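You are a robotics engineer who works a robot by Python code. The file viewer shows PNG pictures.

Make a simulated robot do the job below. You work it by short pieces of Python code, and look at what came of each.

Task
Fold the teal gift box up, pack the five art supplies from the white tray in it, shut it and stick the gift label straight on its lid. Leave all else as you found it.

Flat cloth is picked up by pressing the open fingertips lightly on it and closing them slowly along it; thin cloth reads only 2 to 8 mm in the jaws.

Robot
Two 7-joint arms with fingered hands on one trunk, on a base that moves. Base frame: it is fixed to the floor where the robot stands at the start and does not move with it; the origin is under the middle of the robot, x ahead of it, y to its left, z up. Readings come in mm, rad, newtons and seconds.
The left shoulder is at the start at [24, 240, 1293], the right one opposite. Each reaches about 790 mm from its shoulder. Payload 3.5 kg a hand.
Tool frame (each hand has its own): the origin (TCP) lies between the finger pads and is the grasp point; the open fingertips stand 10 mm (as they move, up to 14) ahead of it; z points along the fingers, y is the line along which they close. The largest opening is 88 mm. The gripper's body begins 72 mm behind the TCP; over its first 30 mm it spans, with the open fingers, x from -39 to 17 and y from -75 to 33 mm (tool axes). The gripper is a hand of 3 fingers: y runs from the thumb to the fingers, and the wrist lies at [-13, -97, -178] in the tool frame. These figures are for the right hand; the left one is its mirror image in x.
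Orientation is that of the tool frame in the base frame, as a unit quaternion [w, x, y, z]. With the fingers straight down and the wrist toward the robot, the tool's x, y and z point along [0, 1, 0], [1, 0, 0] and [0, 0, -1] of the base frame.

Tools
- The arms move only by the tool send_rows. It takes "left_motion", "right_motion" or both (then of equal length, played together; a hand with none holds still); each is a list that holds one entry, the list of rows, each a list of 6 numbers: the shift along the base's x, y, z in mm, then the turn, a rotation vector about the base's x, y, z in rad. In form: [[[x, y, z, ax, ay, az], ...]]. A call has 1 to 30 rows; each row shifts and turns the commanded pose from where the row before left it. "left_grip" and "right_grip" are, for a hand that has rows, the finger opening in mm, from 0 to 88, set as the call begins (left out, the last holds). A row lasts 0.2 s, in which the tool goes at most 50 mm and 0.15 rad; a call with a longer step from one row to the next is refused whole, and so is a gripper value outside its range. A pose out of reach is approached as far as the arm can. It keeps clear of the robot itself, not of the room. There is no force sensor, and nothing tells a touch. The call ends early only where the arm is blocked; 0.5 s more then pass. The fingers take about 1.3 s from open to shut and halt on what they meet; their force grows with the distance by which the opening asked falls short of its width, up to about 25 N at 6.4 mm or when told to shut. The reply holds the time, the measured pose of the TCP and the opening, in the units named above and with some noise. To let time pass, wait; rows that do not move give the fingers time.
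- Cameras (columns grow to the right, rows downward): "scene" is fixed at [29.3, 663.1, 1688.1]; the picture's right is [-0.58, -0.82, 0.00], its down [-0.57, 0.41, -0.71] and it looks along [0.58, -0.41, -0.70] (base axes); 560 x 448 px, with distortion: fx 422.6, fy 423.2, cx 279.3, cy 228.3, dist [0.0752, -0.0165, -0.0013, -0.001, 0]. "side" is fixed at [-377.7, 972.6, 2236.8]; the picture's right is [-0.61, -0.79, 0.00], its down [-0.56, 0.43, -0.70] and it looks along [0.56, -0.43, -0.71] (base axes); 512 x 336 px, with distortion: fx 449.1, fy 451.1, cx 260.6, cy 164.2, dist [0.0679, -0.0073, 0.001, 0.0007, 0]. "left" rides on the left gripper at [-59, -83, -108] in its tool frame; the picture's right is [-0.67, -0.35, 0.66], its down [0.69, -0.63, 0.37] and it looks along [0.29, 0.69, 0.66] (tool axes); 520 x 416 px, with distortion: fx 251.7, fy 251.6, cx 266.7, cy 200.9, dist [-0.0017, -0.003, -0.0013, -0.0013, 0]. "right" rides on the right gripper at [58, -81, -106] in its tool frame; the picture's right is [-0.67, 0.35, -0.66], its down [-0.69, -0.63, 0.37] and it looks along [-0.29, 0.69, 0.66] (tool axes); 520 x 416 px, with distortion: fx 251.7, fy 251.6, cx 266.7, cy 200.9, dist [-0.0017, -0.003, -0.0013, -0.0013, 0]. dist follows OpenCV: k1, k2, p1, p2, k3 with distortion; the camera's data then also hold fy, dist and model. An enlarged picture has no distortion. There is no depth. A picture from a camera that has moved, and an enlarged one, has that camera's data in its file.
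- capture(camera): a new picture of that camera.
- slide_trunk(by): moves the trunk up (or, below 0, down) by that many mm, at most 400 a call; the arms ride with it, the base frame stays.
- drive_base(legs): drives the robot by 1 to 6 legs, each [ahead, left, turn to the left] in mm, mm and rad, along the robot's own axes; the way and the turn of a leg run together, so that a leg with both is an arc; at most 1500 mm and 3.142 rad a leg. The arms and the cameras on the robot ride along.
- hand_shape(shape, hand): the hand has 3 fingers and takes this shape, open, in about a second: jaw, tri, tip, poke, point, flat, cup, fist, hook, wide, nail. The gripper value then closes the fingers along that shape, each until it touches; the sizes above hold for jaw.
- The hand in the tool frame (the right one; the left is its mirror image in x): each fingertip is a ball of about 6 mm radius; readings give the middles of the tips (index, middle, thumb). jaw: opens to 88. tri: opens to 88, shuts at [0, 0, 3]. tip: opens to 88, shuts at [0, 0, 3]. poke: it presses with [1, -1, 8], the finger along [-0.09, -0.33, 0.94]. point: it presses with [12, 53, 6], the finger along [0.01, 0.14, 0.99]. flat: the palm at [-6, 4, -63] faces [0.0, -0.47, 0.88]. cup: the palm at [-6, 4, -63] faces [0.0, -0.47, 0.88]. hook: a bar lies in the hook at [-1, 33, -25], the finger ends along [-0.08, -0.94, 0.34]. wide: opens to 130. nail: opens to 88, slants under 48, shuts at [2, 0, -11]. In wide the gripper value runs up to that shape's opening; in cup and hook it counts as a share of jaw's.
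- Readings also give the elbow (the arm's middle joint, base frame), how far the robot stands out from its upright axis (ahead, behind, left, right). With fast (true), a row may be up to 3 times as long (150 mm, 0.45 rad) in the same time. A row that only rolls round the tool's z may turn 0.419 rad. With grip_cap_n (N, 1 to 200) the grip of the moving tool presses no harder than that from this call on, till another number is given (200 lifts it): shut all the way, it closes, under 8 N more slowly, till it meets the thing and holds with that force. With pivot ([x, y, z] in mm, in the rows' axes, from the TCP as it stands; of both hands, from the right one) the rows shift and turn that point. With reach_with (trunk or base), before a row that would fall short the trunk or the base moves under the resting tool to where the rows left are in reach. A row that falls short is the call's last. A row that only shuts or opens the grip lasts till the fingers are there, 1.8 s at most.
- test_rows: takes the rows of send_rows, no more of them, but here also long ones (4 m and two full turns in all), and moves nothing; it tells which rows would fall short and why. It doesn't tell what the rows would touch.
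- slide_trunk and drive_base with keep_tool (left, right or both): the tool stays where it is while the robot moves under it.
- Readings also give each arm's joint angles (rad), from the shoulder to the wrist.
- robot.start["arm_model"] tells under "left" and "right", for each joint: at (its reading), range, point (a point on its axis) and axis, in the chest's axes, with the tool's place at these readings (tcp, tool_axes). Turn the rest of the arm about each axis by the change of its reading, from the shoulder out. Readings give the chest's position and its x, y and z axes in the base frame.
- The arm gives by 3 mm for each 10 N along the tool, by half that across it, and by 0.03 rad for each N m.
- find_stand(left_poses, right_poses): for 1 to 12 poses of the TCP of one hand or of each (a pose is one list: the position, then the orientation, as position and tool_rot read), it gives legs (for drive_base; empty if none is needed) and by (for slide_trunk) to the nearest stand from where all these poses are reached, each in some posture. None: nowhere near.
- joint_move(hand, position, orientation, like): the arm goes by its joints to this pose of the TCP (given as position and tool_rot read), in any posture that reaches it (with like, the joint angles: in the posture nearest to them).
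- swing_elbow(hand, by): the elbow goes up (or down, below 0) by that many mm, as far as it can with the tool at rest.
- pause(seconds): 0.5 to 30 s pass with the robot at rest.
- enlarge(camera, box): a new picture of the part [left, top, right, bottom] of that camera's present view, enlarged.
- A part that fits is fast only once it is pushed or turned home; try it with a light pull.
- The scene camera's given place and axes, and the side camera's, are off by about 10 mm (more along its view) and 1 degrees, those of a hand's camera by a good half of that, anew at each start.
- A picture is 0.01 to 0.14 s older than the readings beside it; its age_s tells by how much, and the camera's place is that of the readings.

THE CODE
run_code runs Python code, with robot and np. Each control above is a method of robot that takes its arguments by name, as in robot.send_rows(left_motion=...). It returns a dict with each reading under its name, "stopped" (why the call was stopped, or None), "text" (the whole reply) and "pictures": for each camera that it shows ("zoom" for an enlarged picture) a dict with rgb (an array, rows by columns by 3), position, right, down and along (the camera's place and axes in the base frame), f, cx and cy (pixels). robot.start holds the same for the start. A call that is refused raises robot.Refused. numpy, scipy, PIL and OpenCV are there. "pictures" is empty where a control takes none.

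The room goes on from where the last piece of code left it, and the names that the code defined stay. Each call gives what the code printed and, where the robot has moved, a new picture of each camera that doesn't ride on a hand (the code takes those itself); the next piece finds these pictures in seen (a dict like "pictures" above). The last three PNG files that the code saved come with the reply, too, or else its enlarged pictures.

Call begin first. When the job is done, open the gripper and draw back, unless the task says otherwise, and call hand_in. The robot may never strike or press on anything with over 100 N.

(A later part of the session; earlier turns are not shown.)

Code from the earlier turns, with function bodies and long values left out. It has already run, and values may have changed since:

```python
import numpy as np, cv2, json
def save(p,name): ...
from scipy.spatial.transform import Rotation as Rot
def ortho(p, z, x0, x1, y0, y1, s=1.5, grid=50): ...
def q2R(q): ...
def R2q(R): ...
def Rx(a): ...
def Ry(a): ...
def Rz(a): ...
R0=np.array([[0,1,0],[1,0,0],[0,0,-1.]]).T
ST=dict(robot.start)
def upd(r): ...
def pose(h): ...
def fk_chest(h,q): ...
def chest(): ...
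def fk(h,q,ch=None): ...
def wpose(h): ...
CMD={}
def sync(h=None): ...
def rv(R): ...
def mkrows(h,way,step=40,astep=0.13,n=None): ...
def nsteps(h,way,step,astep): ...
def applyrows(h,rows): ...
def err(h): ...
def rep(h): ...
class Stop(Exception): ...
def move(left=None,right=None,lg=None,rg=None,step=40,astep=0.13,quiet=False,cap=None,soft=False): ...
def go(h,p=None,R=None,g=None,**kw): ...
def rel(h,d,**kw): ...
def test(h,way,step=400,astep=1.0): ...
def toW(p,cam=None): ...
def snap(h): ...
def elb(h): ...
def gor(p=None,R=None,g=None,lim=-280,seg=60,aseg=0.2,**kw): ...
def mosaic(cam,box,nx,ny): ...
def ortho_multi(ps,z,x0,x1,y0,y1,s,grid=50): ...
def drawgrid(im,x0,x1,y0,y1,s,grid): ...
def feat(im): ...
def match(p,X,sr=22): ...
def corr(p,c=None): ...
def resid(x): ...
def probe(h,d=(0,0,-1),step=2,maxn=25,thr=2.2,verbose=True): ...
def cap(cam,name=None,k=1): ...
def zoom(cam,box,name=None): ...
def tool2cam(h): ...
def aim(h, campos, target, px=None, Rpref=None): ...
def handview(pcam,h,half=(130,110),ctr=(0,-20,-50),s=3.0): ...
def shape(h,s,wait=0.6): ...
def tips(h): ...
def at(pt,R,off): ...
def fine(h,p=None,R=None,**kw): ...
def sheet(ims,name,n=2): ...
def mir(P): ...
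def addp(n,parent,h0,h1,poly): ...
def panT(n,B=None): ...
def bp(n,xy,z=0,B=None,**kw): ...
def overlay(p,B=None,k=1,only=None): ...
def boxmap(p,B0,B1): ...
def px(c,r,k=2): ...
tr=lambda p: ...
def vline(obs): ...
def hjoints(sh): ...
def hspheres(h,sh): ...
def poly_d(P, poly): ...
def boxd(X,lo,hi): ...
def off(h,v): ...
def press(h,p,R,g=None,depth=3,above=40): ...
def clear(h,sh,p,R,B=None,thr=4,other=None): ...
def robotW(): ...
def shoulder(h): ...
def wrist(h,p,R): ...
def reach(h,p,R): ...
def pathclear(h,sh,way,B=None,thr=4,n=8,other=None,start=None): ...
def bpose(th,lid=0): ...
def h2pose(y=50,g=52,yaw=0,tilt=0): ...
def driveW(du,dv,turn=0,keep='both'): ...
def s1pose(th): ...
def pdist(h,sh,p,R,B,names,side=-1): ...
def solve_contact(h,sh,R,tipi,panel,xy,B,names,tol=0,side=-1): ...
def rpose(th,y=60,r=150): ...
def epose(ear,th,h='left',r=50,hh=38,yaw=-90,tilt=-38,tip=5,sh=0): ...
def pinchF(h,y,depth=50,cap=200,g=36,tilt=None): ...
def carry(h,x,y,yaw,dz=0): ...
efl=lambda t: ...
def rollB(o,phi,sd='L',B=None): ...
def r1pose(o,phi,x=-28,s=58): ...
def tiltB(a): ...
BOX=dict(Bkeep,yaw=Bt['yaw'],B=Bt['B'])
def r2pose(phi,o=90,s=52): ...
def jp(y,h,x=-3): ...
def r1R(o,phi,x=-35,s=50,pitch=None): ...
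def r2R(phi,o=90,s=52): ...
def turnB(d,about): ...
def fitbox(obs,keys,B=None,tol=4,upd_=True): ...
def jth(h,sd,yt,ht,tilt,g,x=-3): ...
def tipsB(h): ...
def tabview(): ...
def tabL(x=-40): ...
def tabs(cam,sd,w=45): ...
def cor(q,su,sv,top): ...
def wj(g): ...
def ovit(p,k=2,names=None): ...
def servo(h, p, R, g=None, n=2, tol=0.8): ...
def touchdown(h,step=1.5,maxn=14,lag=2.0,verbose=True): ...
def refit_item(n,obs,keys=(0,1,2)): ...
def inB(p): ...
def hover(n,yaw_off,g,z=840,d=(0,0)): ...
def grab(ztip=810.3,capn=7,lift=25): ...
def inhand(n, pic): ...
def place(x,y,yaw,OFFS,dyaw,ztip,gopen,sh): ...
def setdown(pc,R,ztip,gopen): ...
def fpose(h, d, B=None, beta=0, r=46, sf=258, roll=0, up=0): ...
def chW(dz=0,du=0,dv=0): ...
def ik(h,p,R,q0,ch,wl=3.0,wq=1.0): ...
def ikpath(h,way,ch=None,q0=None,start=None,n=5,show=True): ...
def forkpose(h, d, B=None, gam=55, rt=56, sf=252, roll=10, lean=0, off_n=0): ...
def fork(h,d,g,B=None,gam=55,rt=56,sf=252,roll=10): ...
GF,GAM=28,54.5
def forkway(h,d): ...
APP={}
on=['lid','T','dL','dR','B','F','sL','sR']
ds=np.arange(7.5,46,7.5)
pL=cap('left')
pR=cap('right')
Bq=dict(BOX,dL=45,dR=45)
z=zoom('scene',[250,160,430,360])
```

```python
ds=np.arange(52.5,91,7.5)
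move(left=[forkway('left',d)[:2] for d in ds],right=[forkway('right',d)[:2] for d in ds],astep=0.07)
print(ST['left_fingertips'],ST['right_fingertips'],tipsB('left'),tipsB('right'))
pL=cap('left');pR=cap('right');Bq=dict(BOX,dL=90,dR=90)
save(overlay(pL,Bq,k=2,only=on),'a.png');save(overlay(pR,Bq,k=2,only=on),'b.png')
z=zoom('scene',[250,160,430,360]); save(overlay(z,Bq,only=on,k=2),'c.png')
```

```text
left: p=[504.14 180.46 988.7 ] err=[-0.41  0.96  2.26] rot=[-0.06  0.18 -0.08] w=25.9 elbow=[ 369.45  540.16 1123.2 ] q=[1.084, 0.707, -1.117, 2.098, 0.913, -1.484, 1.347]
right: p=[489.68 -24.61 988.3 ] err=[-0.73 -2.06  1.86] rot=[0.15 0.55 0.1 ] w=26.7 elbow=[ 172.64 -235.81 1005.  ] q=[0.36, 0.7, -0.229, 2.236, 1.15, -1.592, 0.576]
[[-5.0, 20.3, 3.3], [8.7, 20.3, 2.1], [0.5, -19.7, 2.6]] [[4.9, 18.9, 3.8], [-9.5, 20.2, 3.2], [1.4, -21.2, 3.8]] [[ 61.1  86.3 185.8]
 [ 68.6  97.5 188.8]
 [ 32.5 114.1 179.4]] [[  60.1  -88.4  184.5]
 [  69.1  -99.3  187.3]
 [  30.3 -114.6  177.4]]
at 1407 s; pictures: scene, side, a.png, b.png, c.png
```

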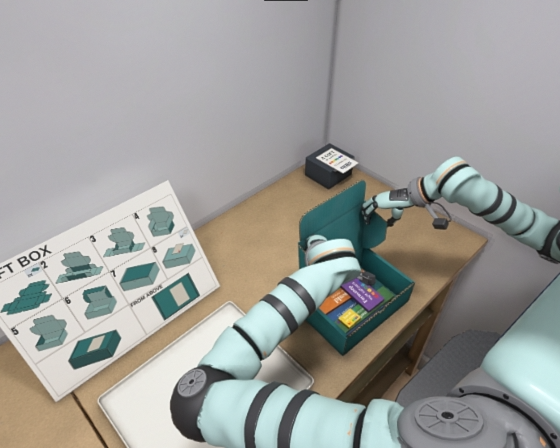

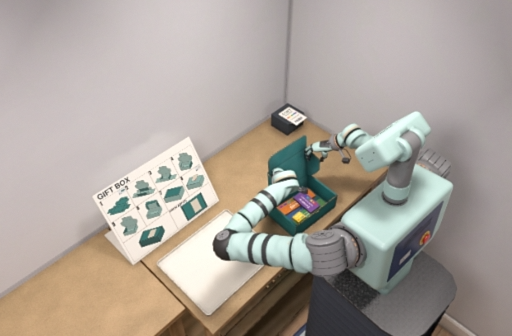

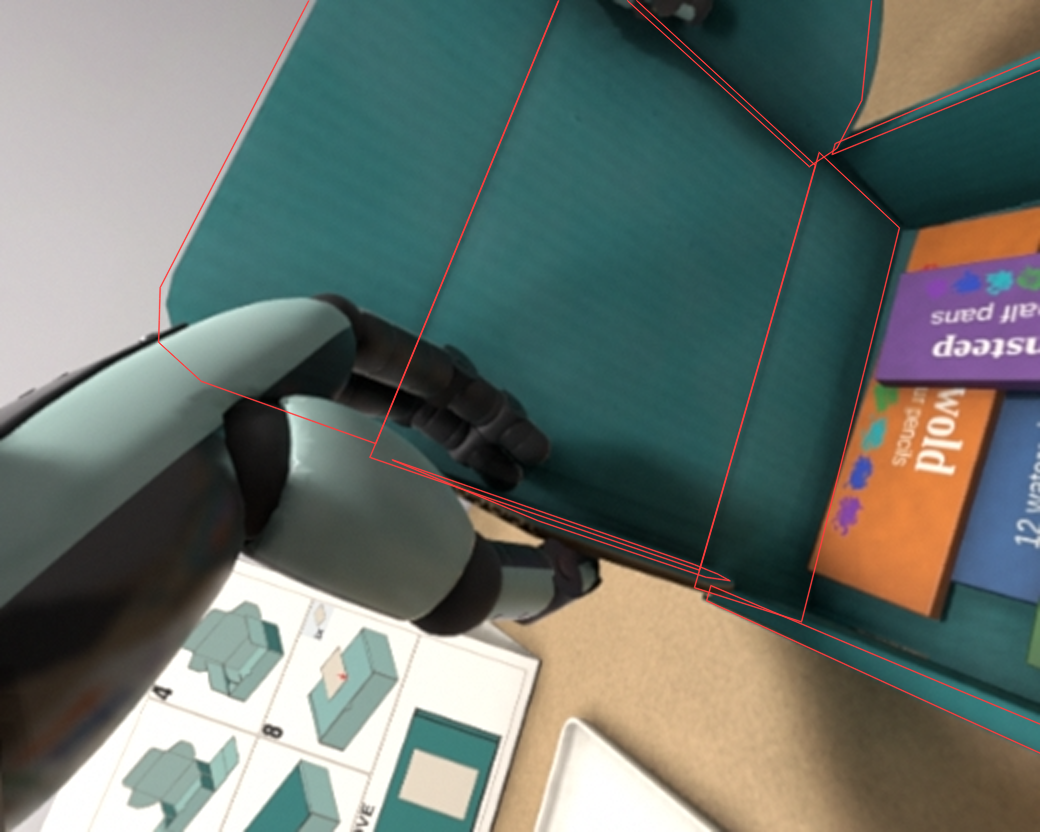

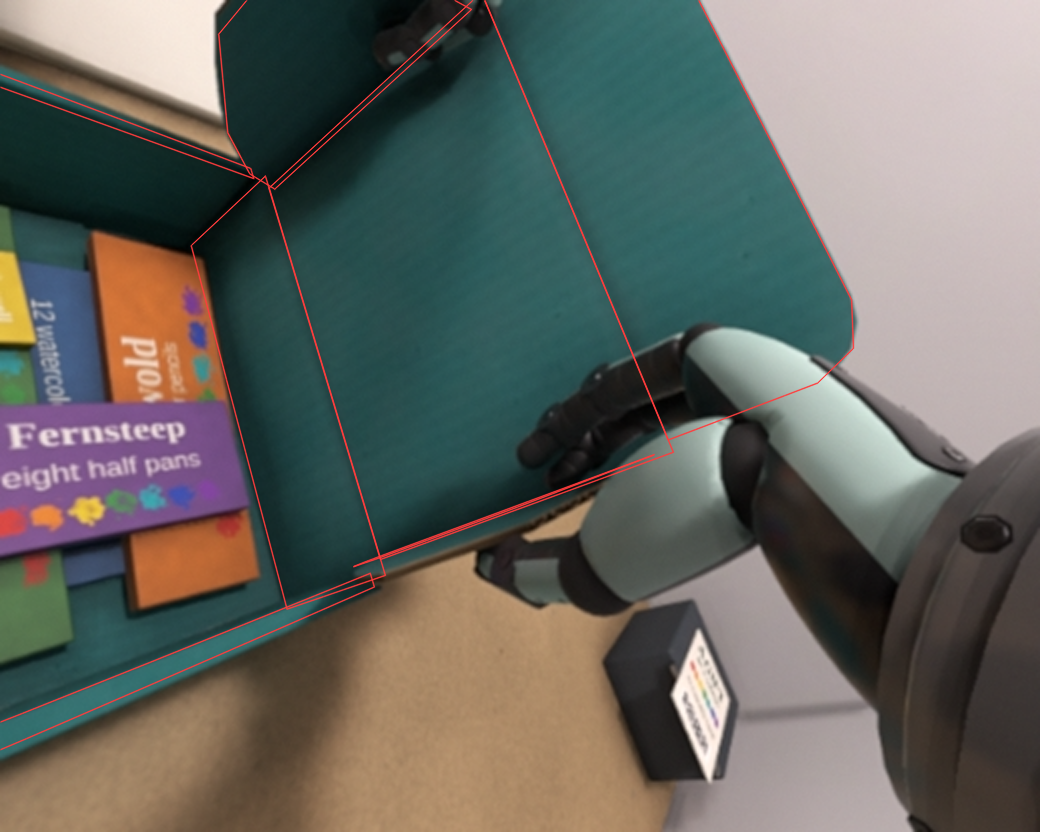

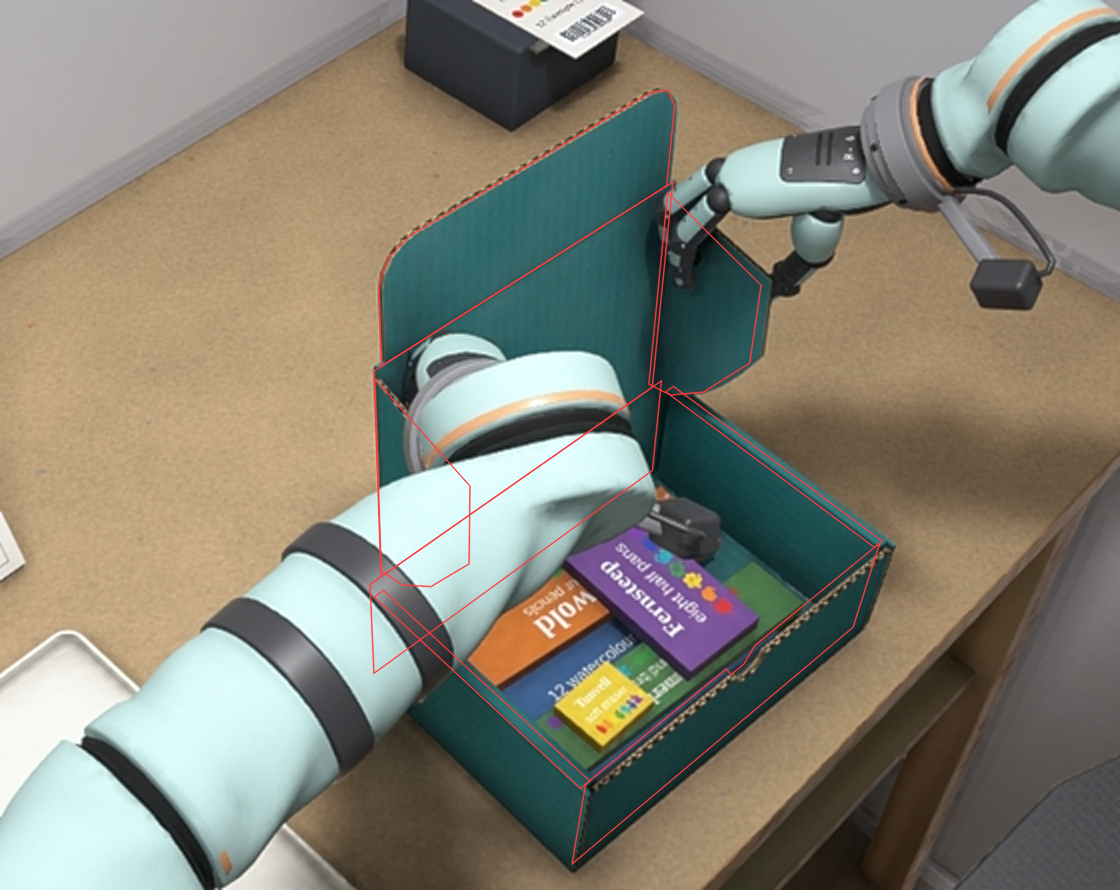

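```python
ds=[95,95,88,80,72,64,57]
move(left=[forkway('left',d)[:2] for d in ds],right=[forkway('right',d)[:2] for d in ds],astep=0.08,quiet=True)
move(left=[CMD['left']],right=[CMD['right']],lg=46,rg=46)
upd(robot.pause(seconds=0.5))
pL=cap('left');pR=cap('right');Bq=dict(BOX,dL=55,dR=55)
save(overlay(pL,Bq,k=2,only=on),'a.png');save(overlay(pR,Bq,k=2,only=on),'b.png')
z=zoom('scene',[250,160,430,360]); save(overlay(z,Bq,only=on,k=2),'c.png')
```

```text
left: p=[511.64 202.25 986.1 ] err=[ 0.17 -0.09  1.21] rot=[-0.16  0.38  0.14] w=44.6 elbow=[ 363.31  585.78 1173.3 ] q=[1.176, 0.918, -1.183, 1.918, 1.478, -0.817, 0.251]
right: p=[493.96 -44.22 986.4 ] err=[-0.13  1.9   1.51] rot=[0.35 0.47 0.18] w=43.6 elbow=[ 191.95 -266.   1043.9 ] q=[0.461, 0.845, -0.187, 1.911, 1.857, -1.534, -0.161]
at 1412 s; pictures: scene, side, a.png, b.png, c.png
```

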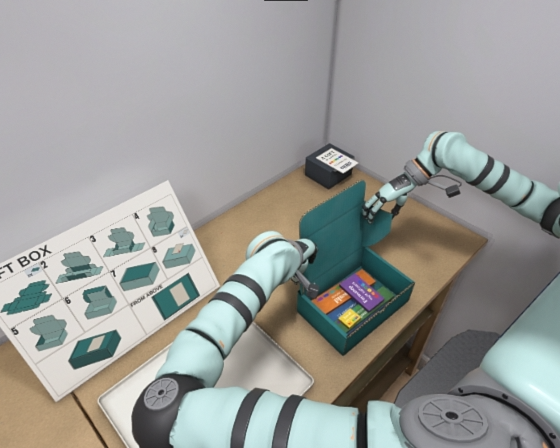

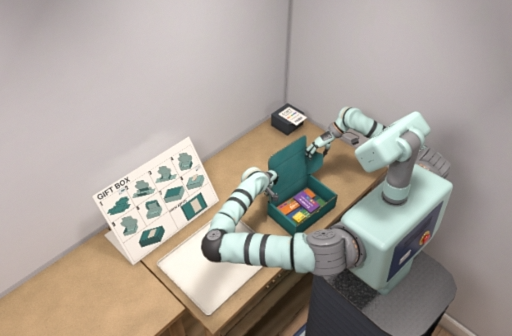

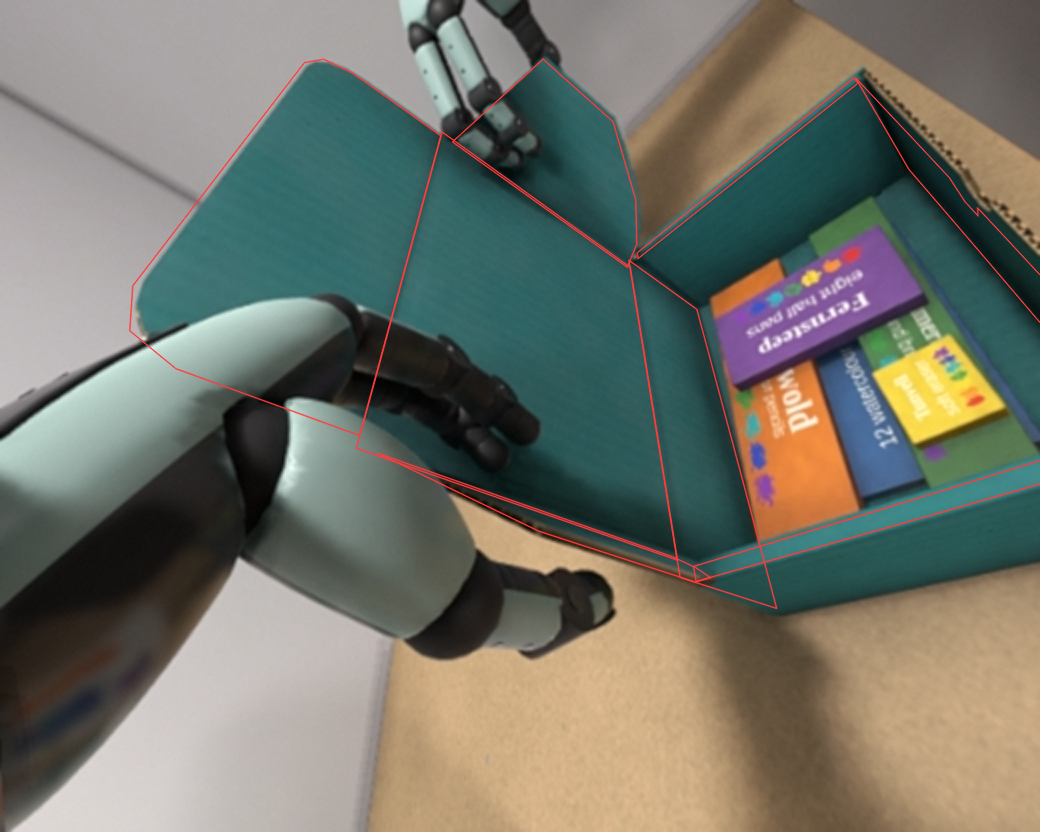

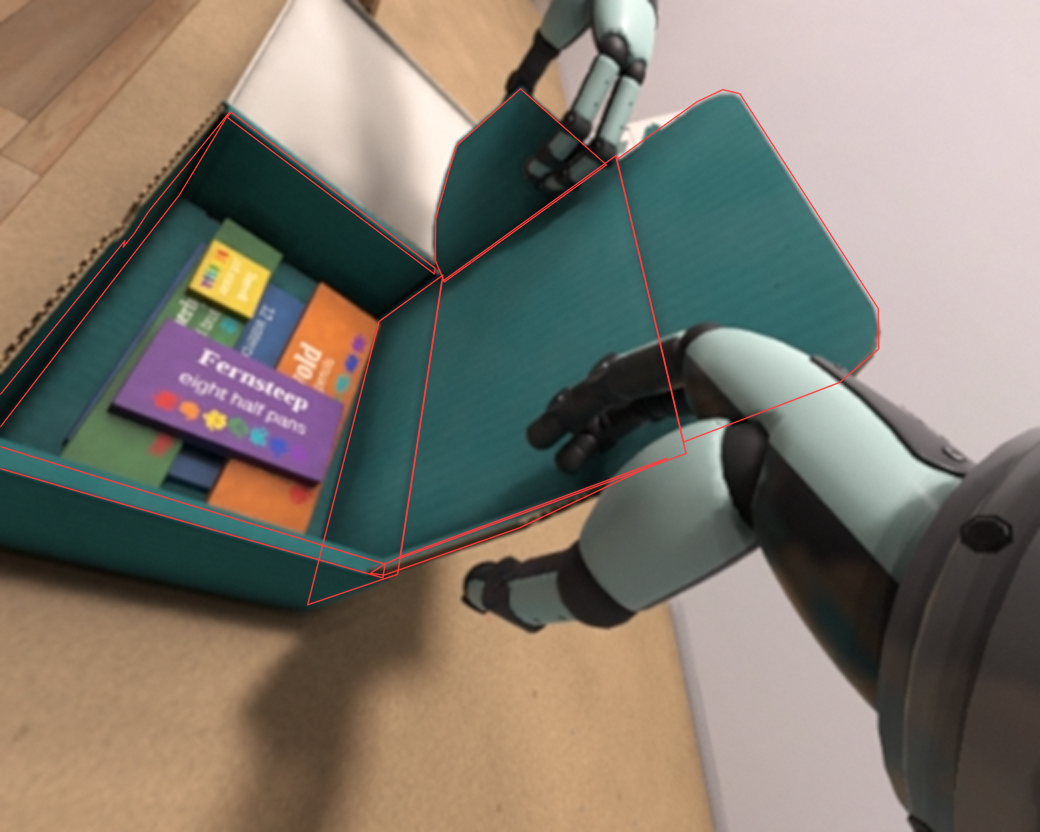

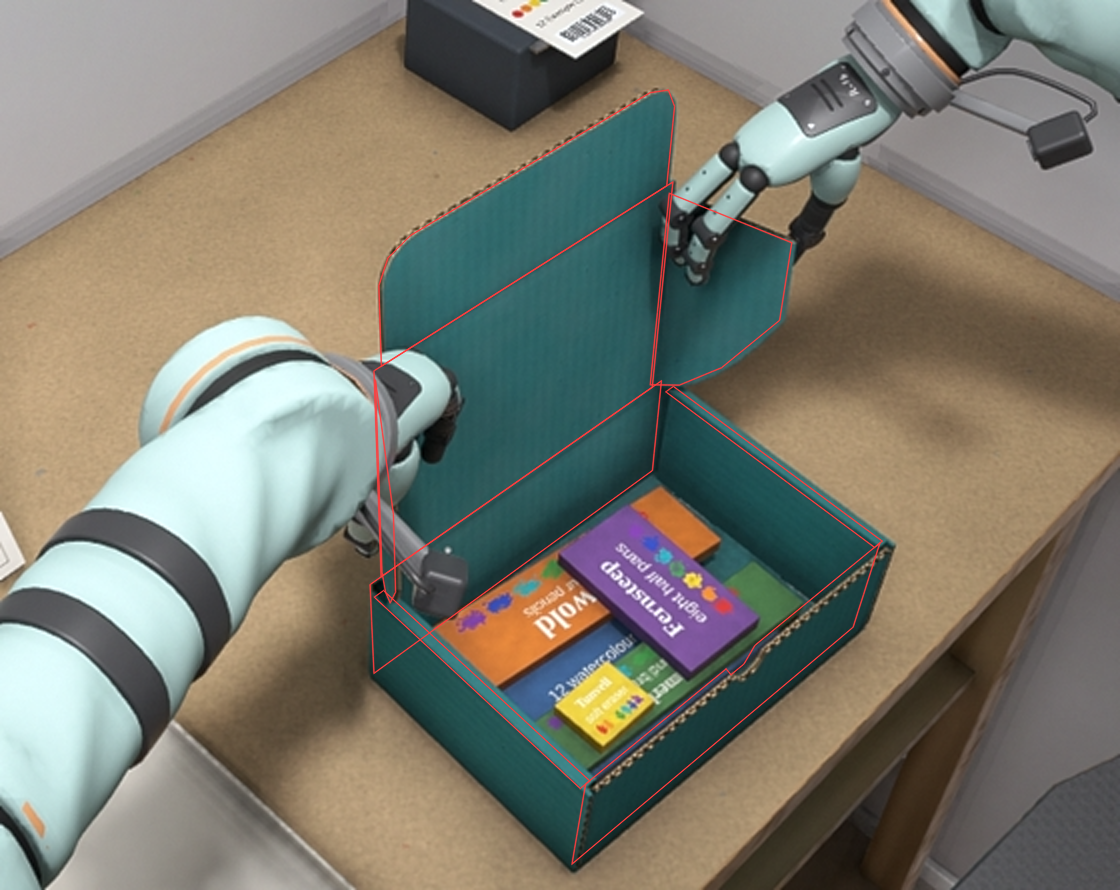

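```python
BOX.update(dL=55,dR=55)
W={}
for h in('left','right'):
    sy=1 if h=='left' else -1; T=panT('dL' if h=='left' else 'dR'); er=T[:3,1]*sy
    p,R=CMD[h]; W[h]=[(p+er*75+[0,0,15],R)]
    print(pathclear(h,46,W[h],thr=3))
move(left=W['left'],right=W['right'],step=20)
def tpose(t,B=None,lead=0,r=54,y=0,yaw=0):
    B=dict(BOX if B is None else B,T=t); T=panT('T',B); er,ey,en=T[:3,0],T[:3,1],T[:3,2]
    zt=-er; yt=-en; R=np.c_[np.cross(yt,zt),yt,zt]
    R=Rot.from_rotvec(en*np.radians(yaw)).as_matrix()@R
    R=Rot.from_rotvec(-ey*np.radians(lead)).as_matrix()@R
    return bp('T',(301.2+r,y),-1.5,B=B)-R[:,2]*3,R,B
way=[]
for t,ld in((0,0),(20,5),(40,5),(60,0),(80,-5),(104,-15)):
    p,R,B=tpose(t,lead=ld); way.append((p,R)); print(t,R[:,2].round(2),{k:v for k,v in clear('right',8,p,R,B,thr=8).items() if not k.endswith('-T')})
p,R=way[0]; way=[(p+[-40,-120,45],R),(p+[0,0,45],R)]+way
for du in(0,-60): print(du); ikpath('right',way,chW(0,du),start=CMD['right'])
print(pathclear('right',36,way[:3],thr=8))
print(test('right',way))
```

```text
{}
{}
left: p=[ 455.01  250.   1005.  ] err=[1.68 0.47 0.82] rot=[-0.16  0.38  0.14] w=45.1 elbow=[ 324.07  641.7  1196.2 ] q=[1.11, 1.148, -1.141, 2.211, 1.436, -0.812, 0.354]
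right: p=[ 428.72  -83.49 1007.  ] err=[-1.24  1.26  2.82] rot=[0.35 0.47 0.18] w=43.6 elbow=[ 126.98 -302.28 1063.3 ] q=[0.236, 0.995, 0.005, 2.108, 2.0, -1.531, -0.161]
0 [-0.07  0.   -1.  ] {}
20 [ 0.36 -0.02 -0.93] {}
40 [ 0.65 -0.05 -0.75] {}
60 [ 0.83 -0.06 -0.56] {}
80 [ 0.94 -0.07 -0.33] {}
104 [ 0.99 -0.07 -0.09] {}
0
   right [ 506.  -45. 1127.] e0.0 [ 1.11  1.1  -0.6   2.09  1.83 -2.1   1.77] elb [ 281. -277. 1201.] reach 346
   right [ 546.   75. 1127.] e0.0 [ 1.36  0.75 -0.82  1.86  1.77 -2.2   1.97] elb [ 358. -179. 1209.] reach 398
   right [ 546.   75. 1082.] e0.0 [ 1.25  0.73 -0.84  1.88  1.63 -2.14  1.93] elb [ 352. -181. 1175.] reach 393
   right [ 527.   76. 1080.] e0.0 [ 1.06  0.73 -0.88  2.23  1.09 -2.18  2.06] elb [ 328. -196. 1125.] reach 311
   right [ 509.   78. 1071.] e0.0 [ 0.88  0.7  -1.02  2.35  0.45 -2.11  2.03] elb [ 296. -200. 1072.] reach 279
   right [ 495.   79. 1057.] e0.0 [ 0.78  0.7  -1.2   2.32 -0.07 -2.    2.06] elb [ 271. -205. 1047.] reach 287
   right [ 487.   79. 1039.] e0.0 [ 0.73  0.69 -1.36  2.17 -0.48 -1.97  2.22] elb [ 257. -204. 1032.] reach 325
   right [ 486.   79. 1016.] e0.0 [ 0.7   0.63 -1.45  1.92 -0.77 -2.02  2.45] elb [ 251. -191. 1017.] reach 383
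-60
   right [ 506.  -45. 1127.] e0.0 [ 1.16  0.97 -0.61  1.83  1.72 -2.07  1.59] elb [ 249. -247. 1190.] reach 403
   right [ 546.   75. 1127.] e0.0 [ 1.37  0.64 -0.77  1.58  1.61 -2.11  1.72] elb [ 310. -149. 1200.] reach 455
   right [ 546.   75. 1082.] e0.0 [ 1.28  0.62 -0.79  1.6   1.49 -2.03  1.68] elb [ 304. -152. 1171.] reach 450
   right [ 527.   76. 1080.] e0.0 [ 1.11  0.7  -0.87  2.    0.97 -1.93  1.85] elb [ 278. -185. 1133.] reach 366
   right [ 509.   78. 1071.] e0.0 [ 0.96  0.71 -1.01  2.15  0.41 -1.87  1.95] elb [ 252. -197. 1094.] reach 330
   right [ 495.   79. 1057.] e0.0 [ 0.86  0.7  -1.16  2.14 -0.05 -1.82  2.05] elb [ 231. -200. 1066.] reach 333
   right [ 487.   79. 1039.] e0.0 [ 0.81  0.67 -1.3   2.   -0.45 -1.82  2.25] elb [ 219. -195. 1048.] reach 366
   right [ 486.   79. 1016.] e0.0 [ 0.77  0.6  -1.39  1.75 -0.74 -1.89  2.49] elb [ 213. -178. 1028.] reach 420
{}
every row is in reach
right fingertips at the last pose, as now bent (base frame): [[473.0, 159.0, 1046.0], [474.0, 144.0, 1046.0], [468.0, 154.0, 989.0]]
at 1413 s; pictures: scene, side
```

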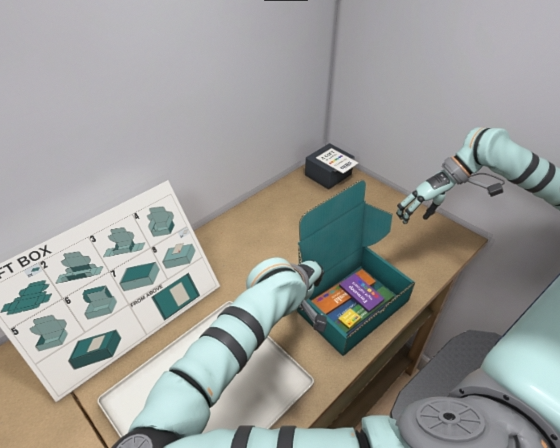

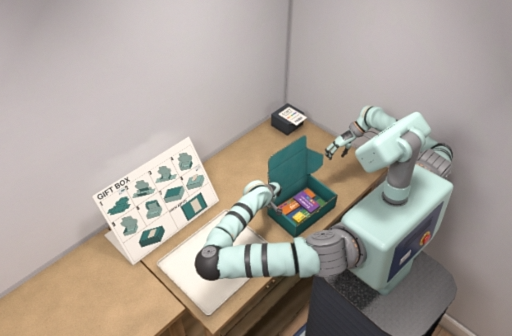

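```python
upd(robot.swing_elbow(hand='right',by=-40)); print(elb('right'))
driveW(-65,0); print(elb('right'))
pv,Rv=aim('left',np.array([480,430,1060.]),(500,80,990),px=(400,130),Rpref=Rz(-90)@R0)
print(pv,Rv.round(2),pathclear('left',46,[(pv,Rv)]))
go('left',pv,Rv)
gor(*way[0],g=36,lim=-295); gor(*way[1],lim=-295)
pL=cap('left');pR=cap('right')
on=['lid','T','dL','dR','B','F','sL','sR']
save(overlay(pL,k=2,only=on),'a.png');save(overlay(pR,k=2,only=on),'b.png')
```

```text
[ 140.22 -266.62 1017.9 ]
robot (np.float64(-13.2), np.float64(190.1), np.float64(-3.0)) [498.0, 255.0, 504.0, 507.0]
[ 128.93 -251.57 1028.8 ]
[ 574.89  322.87 1033.42] [[ 0.96  0.21  0.18]
 [ 0.28 -0.72 -0.63]
 [-0.01  0.66 -0.75]] {}
left: p=[ 575.95  322.57 1032.3 ] err=[ 1.07 -0.3  -1.12] rot=[-0.15  0.11  0.12] w=45.1 elbow=[ 260.39  596.31 1093.6 ] q=[0.829, 0.81, -0.543, 1.234, 2.574, -1.108, -1.0]
right: p=[ 507.16  -45.29 1126.3 ] err=[ 0.75 -0.35 -0.95] rot=[-0.07 -0.02  0.03] w=34.9 elbow=[ 251.65 -233.64 1168.2 ] q=[1.107, 0.888, -0.503, 1.819, 1.705, -2.185, 1.595]
right: p=[ 547.82   74.01 1125.8 ] err=[ 1.41 -1.05 -1.45] rot=[-0.17 -0.25  0.2 ] w=34.9 elbow=[ 305.47 -136.77 1181.6 ] q=[1.314, 0.579, -0.677, 1.566, 1.566, -2.183, 1.696]
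at 1429 s; pictures: scene, side, a.png, b.png
```

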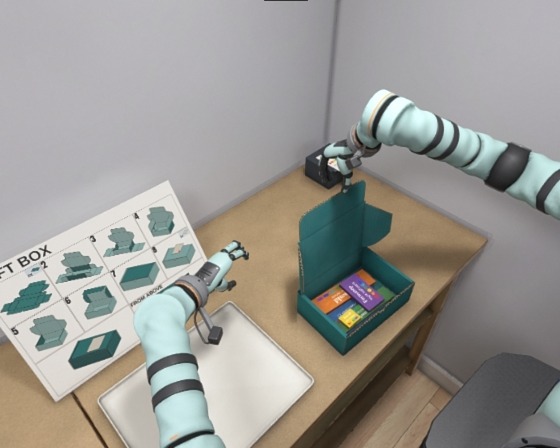

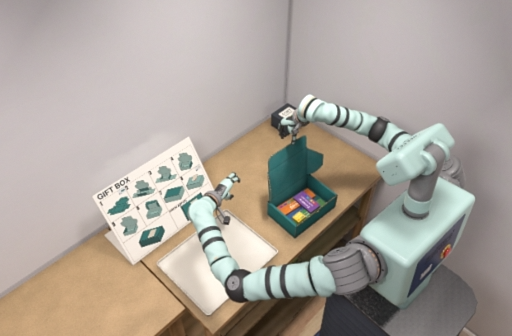

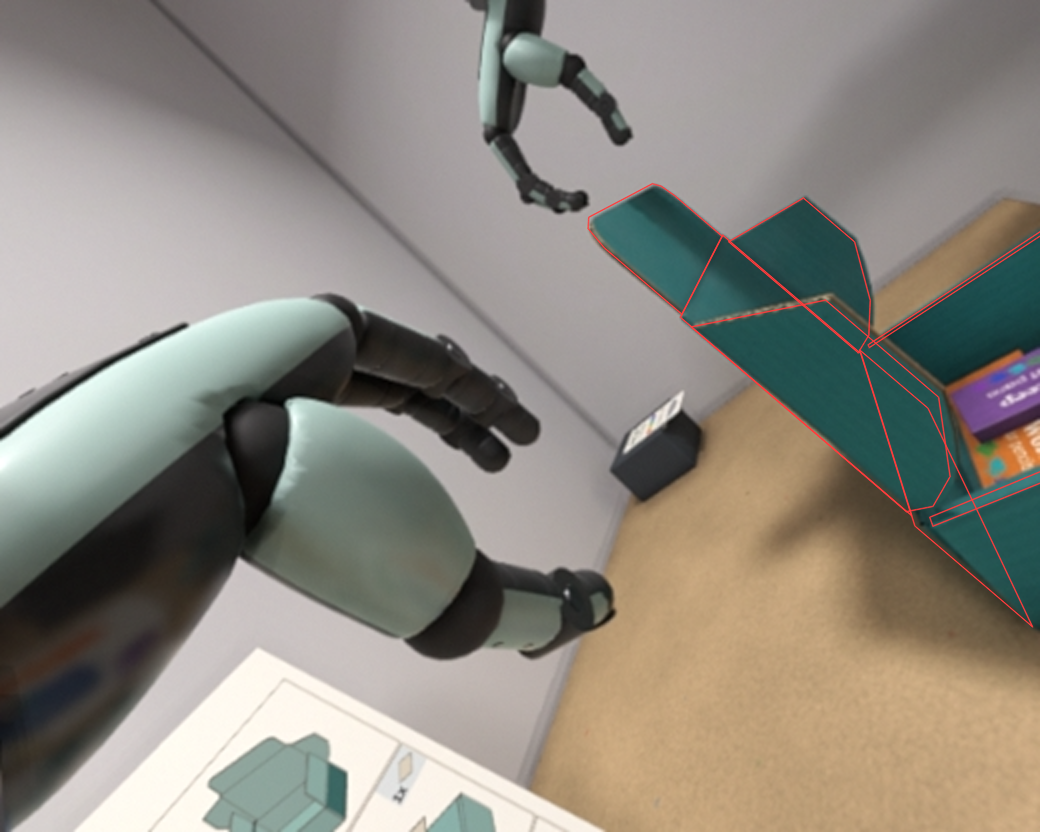

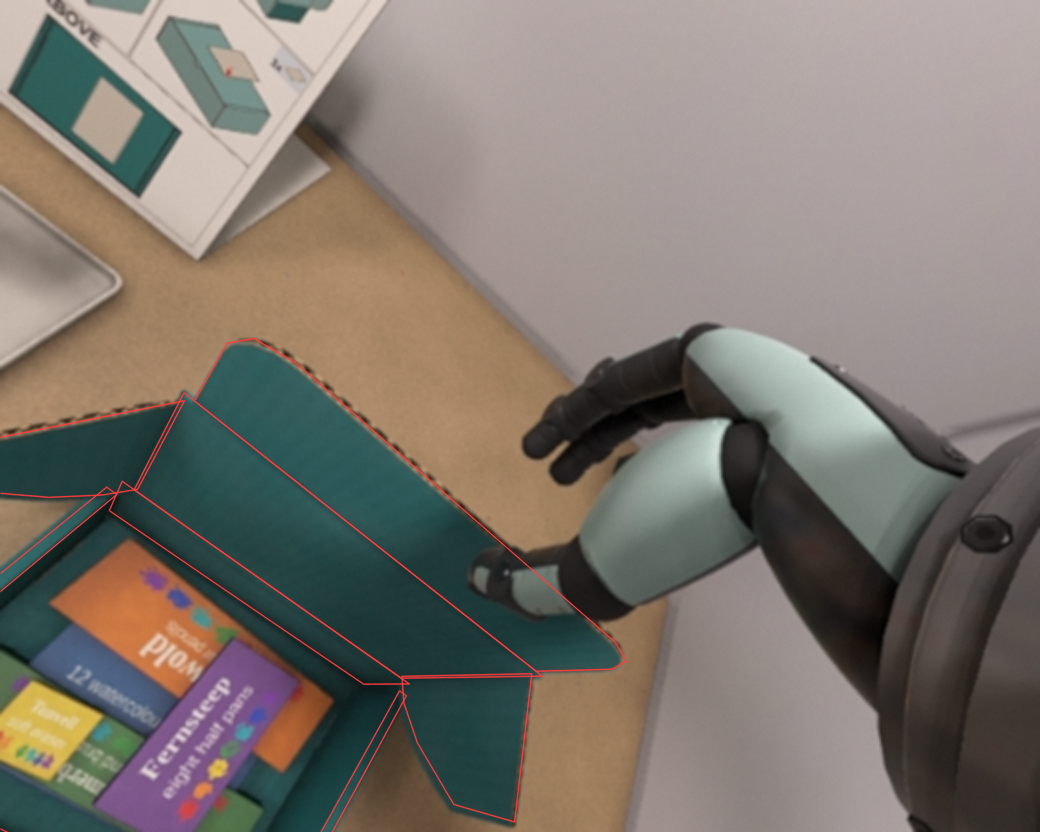

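```python
p,R,B=tpose(0,r=56)
go('right',p,R,step=15); go('right',g=0,cap=200); print(ST['right_fingertips'])
wy=[tpose(t,r=56,lead=ld)[:2] for t,ld in((8,5),(16,8),(24,8),(32,8),(39,8),(45,8))]
move(right=wy,astep=0.07); print(ST['right_fingertips'])
pL=cap('left');pR=cap('right');Bq=dict(BOX,T=45)
save(overlay(pL,Bq,k=2,only=on),'a.png');save(overlay(pR,Bq,k=2,only=on),'b.png')
z=zoom('scene',[250,160,430,360]); save(overlay(z,Bq,only=on,k=2),'c.png')
```

```text
right: p=[ 548.32   75.25 1083.2 ] err=[ 1.77  0.2  -1.04] rot=[-0.17 -0.25  0.2 ] w=34.9 elbow=[ 298.83 -142.2  1151.9 ] q=[1.225, 0.559, -0.688, 1.592, 1.452, -2.115, 1.66]
right: p=[ 548.22   75.27 1083.1 ] err=[ 1.68  0.22 -1.14] rot=[-0.17 -0.25  0.2 ] w=0.0 elbow=[ 298.83 -142.2  1151.9 ] q=[1.225, 0.559, -0.688, 1.592, 1.452, -2.114, 1.66]
[[5.0, 3.6, 4.1], [-9.0, 3.9, 2.9], [-0.4, -6.9, 2.5]]
right: p=[ 502.5    77.44 1072.3 ] err=[-1.03 -0.61  2.68] rot=[-0.21 -0.    0.16] w=0.0 elbow=[ 229.41 -195.7  1071.9 ] q=[0.878, 0.688, -1.018, 2.155, 0.157, -1.799, 1.915]
[[4.9, 4.4, 5.0], [-9.6, 5.4, 2.3], [-0.4, -4.8, 2.2]]
at 1435 s; pictures: scene, side, a.png, b.png, c.png
```

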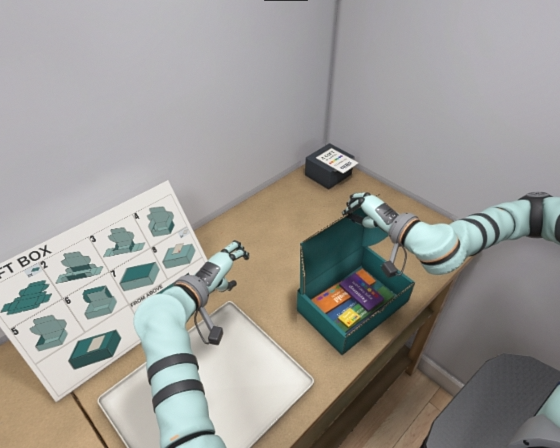

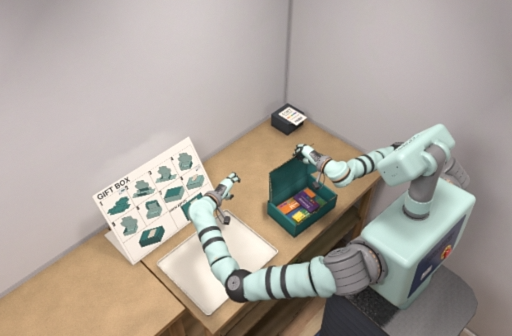

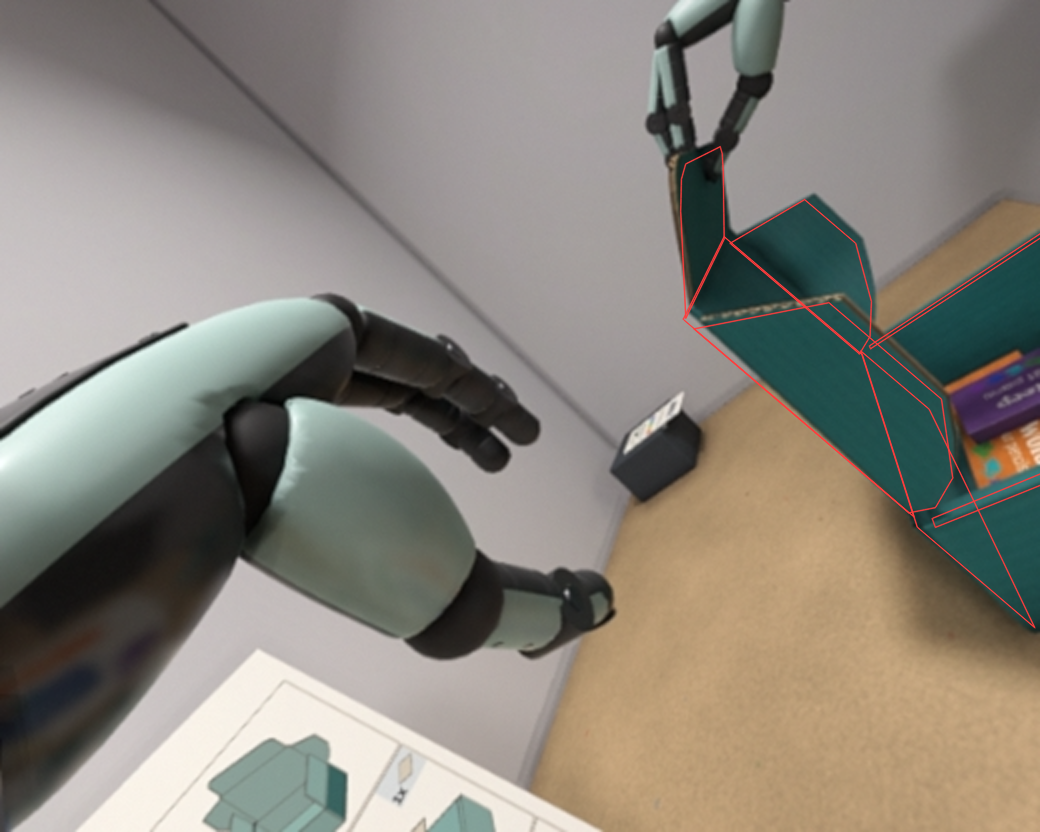

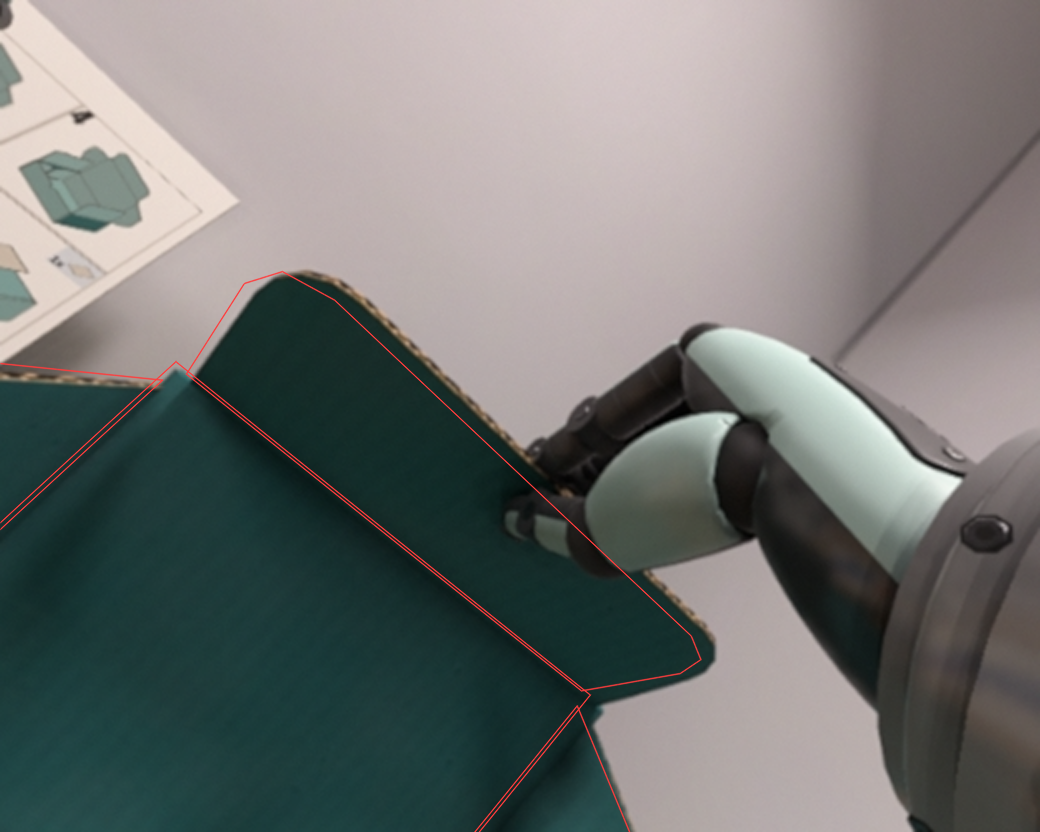

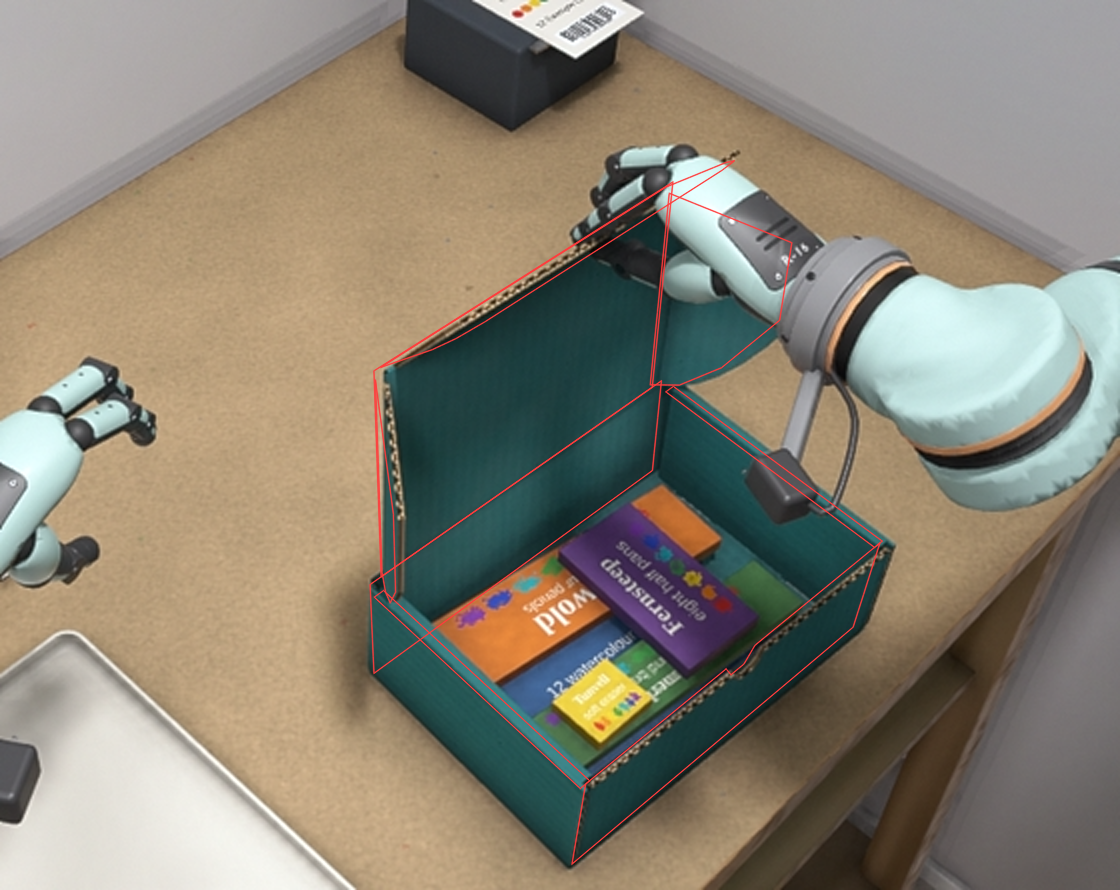

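```python
wy=[tpose(t,r=56,lead=ld)[:2] for t,ld in((53,6),(61,3),(69,0),(77,-3),(85,-6),(93,-9),(100,-12),(104,-14))]
print(test('right',wy))
move(right=wy,astep=0.07); print(ST['right_fingertips'])
pL=cap('left');pR=cap('right');Bq=dict(BOX,T=104)
save(overlay(pL,Bq,k=2,only=on),'a.png');save(overlay(pR,Bq,k=2,only=on),'b.png')
z=zoom('scene',[250,160,430,360]); save(overlay(z,Bq,only=on,k=2),'c.png')
```

```text
every row is in reach
right fingertips at the last pose, as now bent (base frame): [[471.0, 159.0, 1018.0], [471.0, 144.0, 1019.0], [468.0, 153.0, 1010.0]]
right: p=[ 482.98   78.82 1017.3 ] err=[-1.47 -0.58  1.43] rot=[-0.15 -0.37  0.22] w=0.0 elbow=[ 201.12 -179.37 1026.4 ] q=[0.752, 0.593, -1.363, 1.738, -0.798, -1.866, 2.492]
[[4.9, 4.4, 5.0], [-11.0, 4.8, 2.4], [0.9, -5.4, 2.2]]
at 1438 s; pictures: scene, side, a.png, b.png, c.png
```

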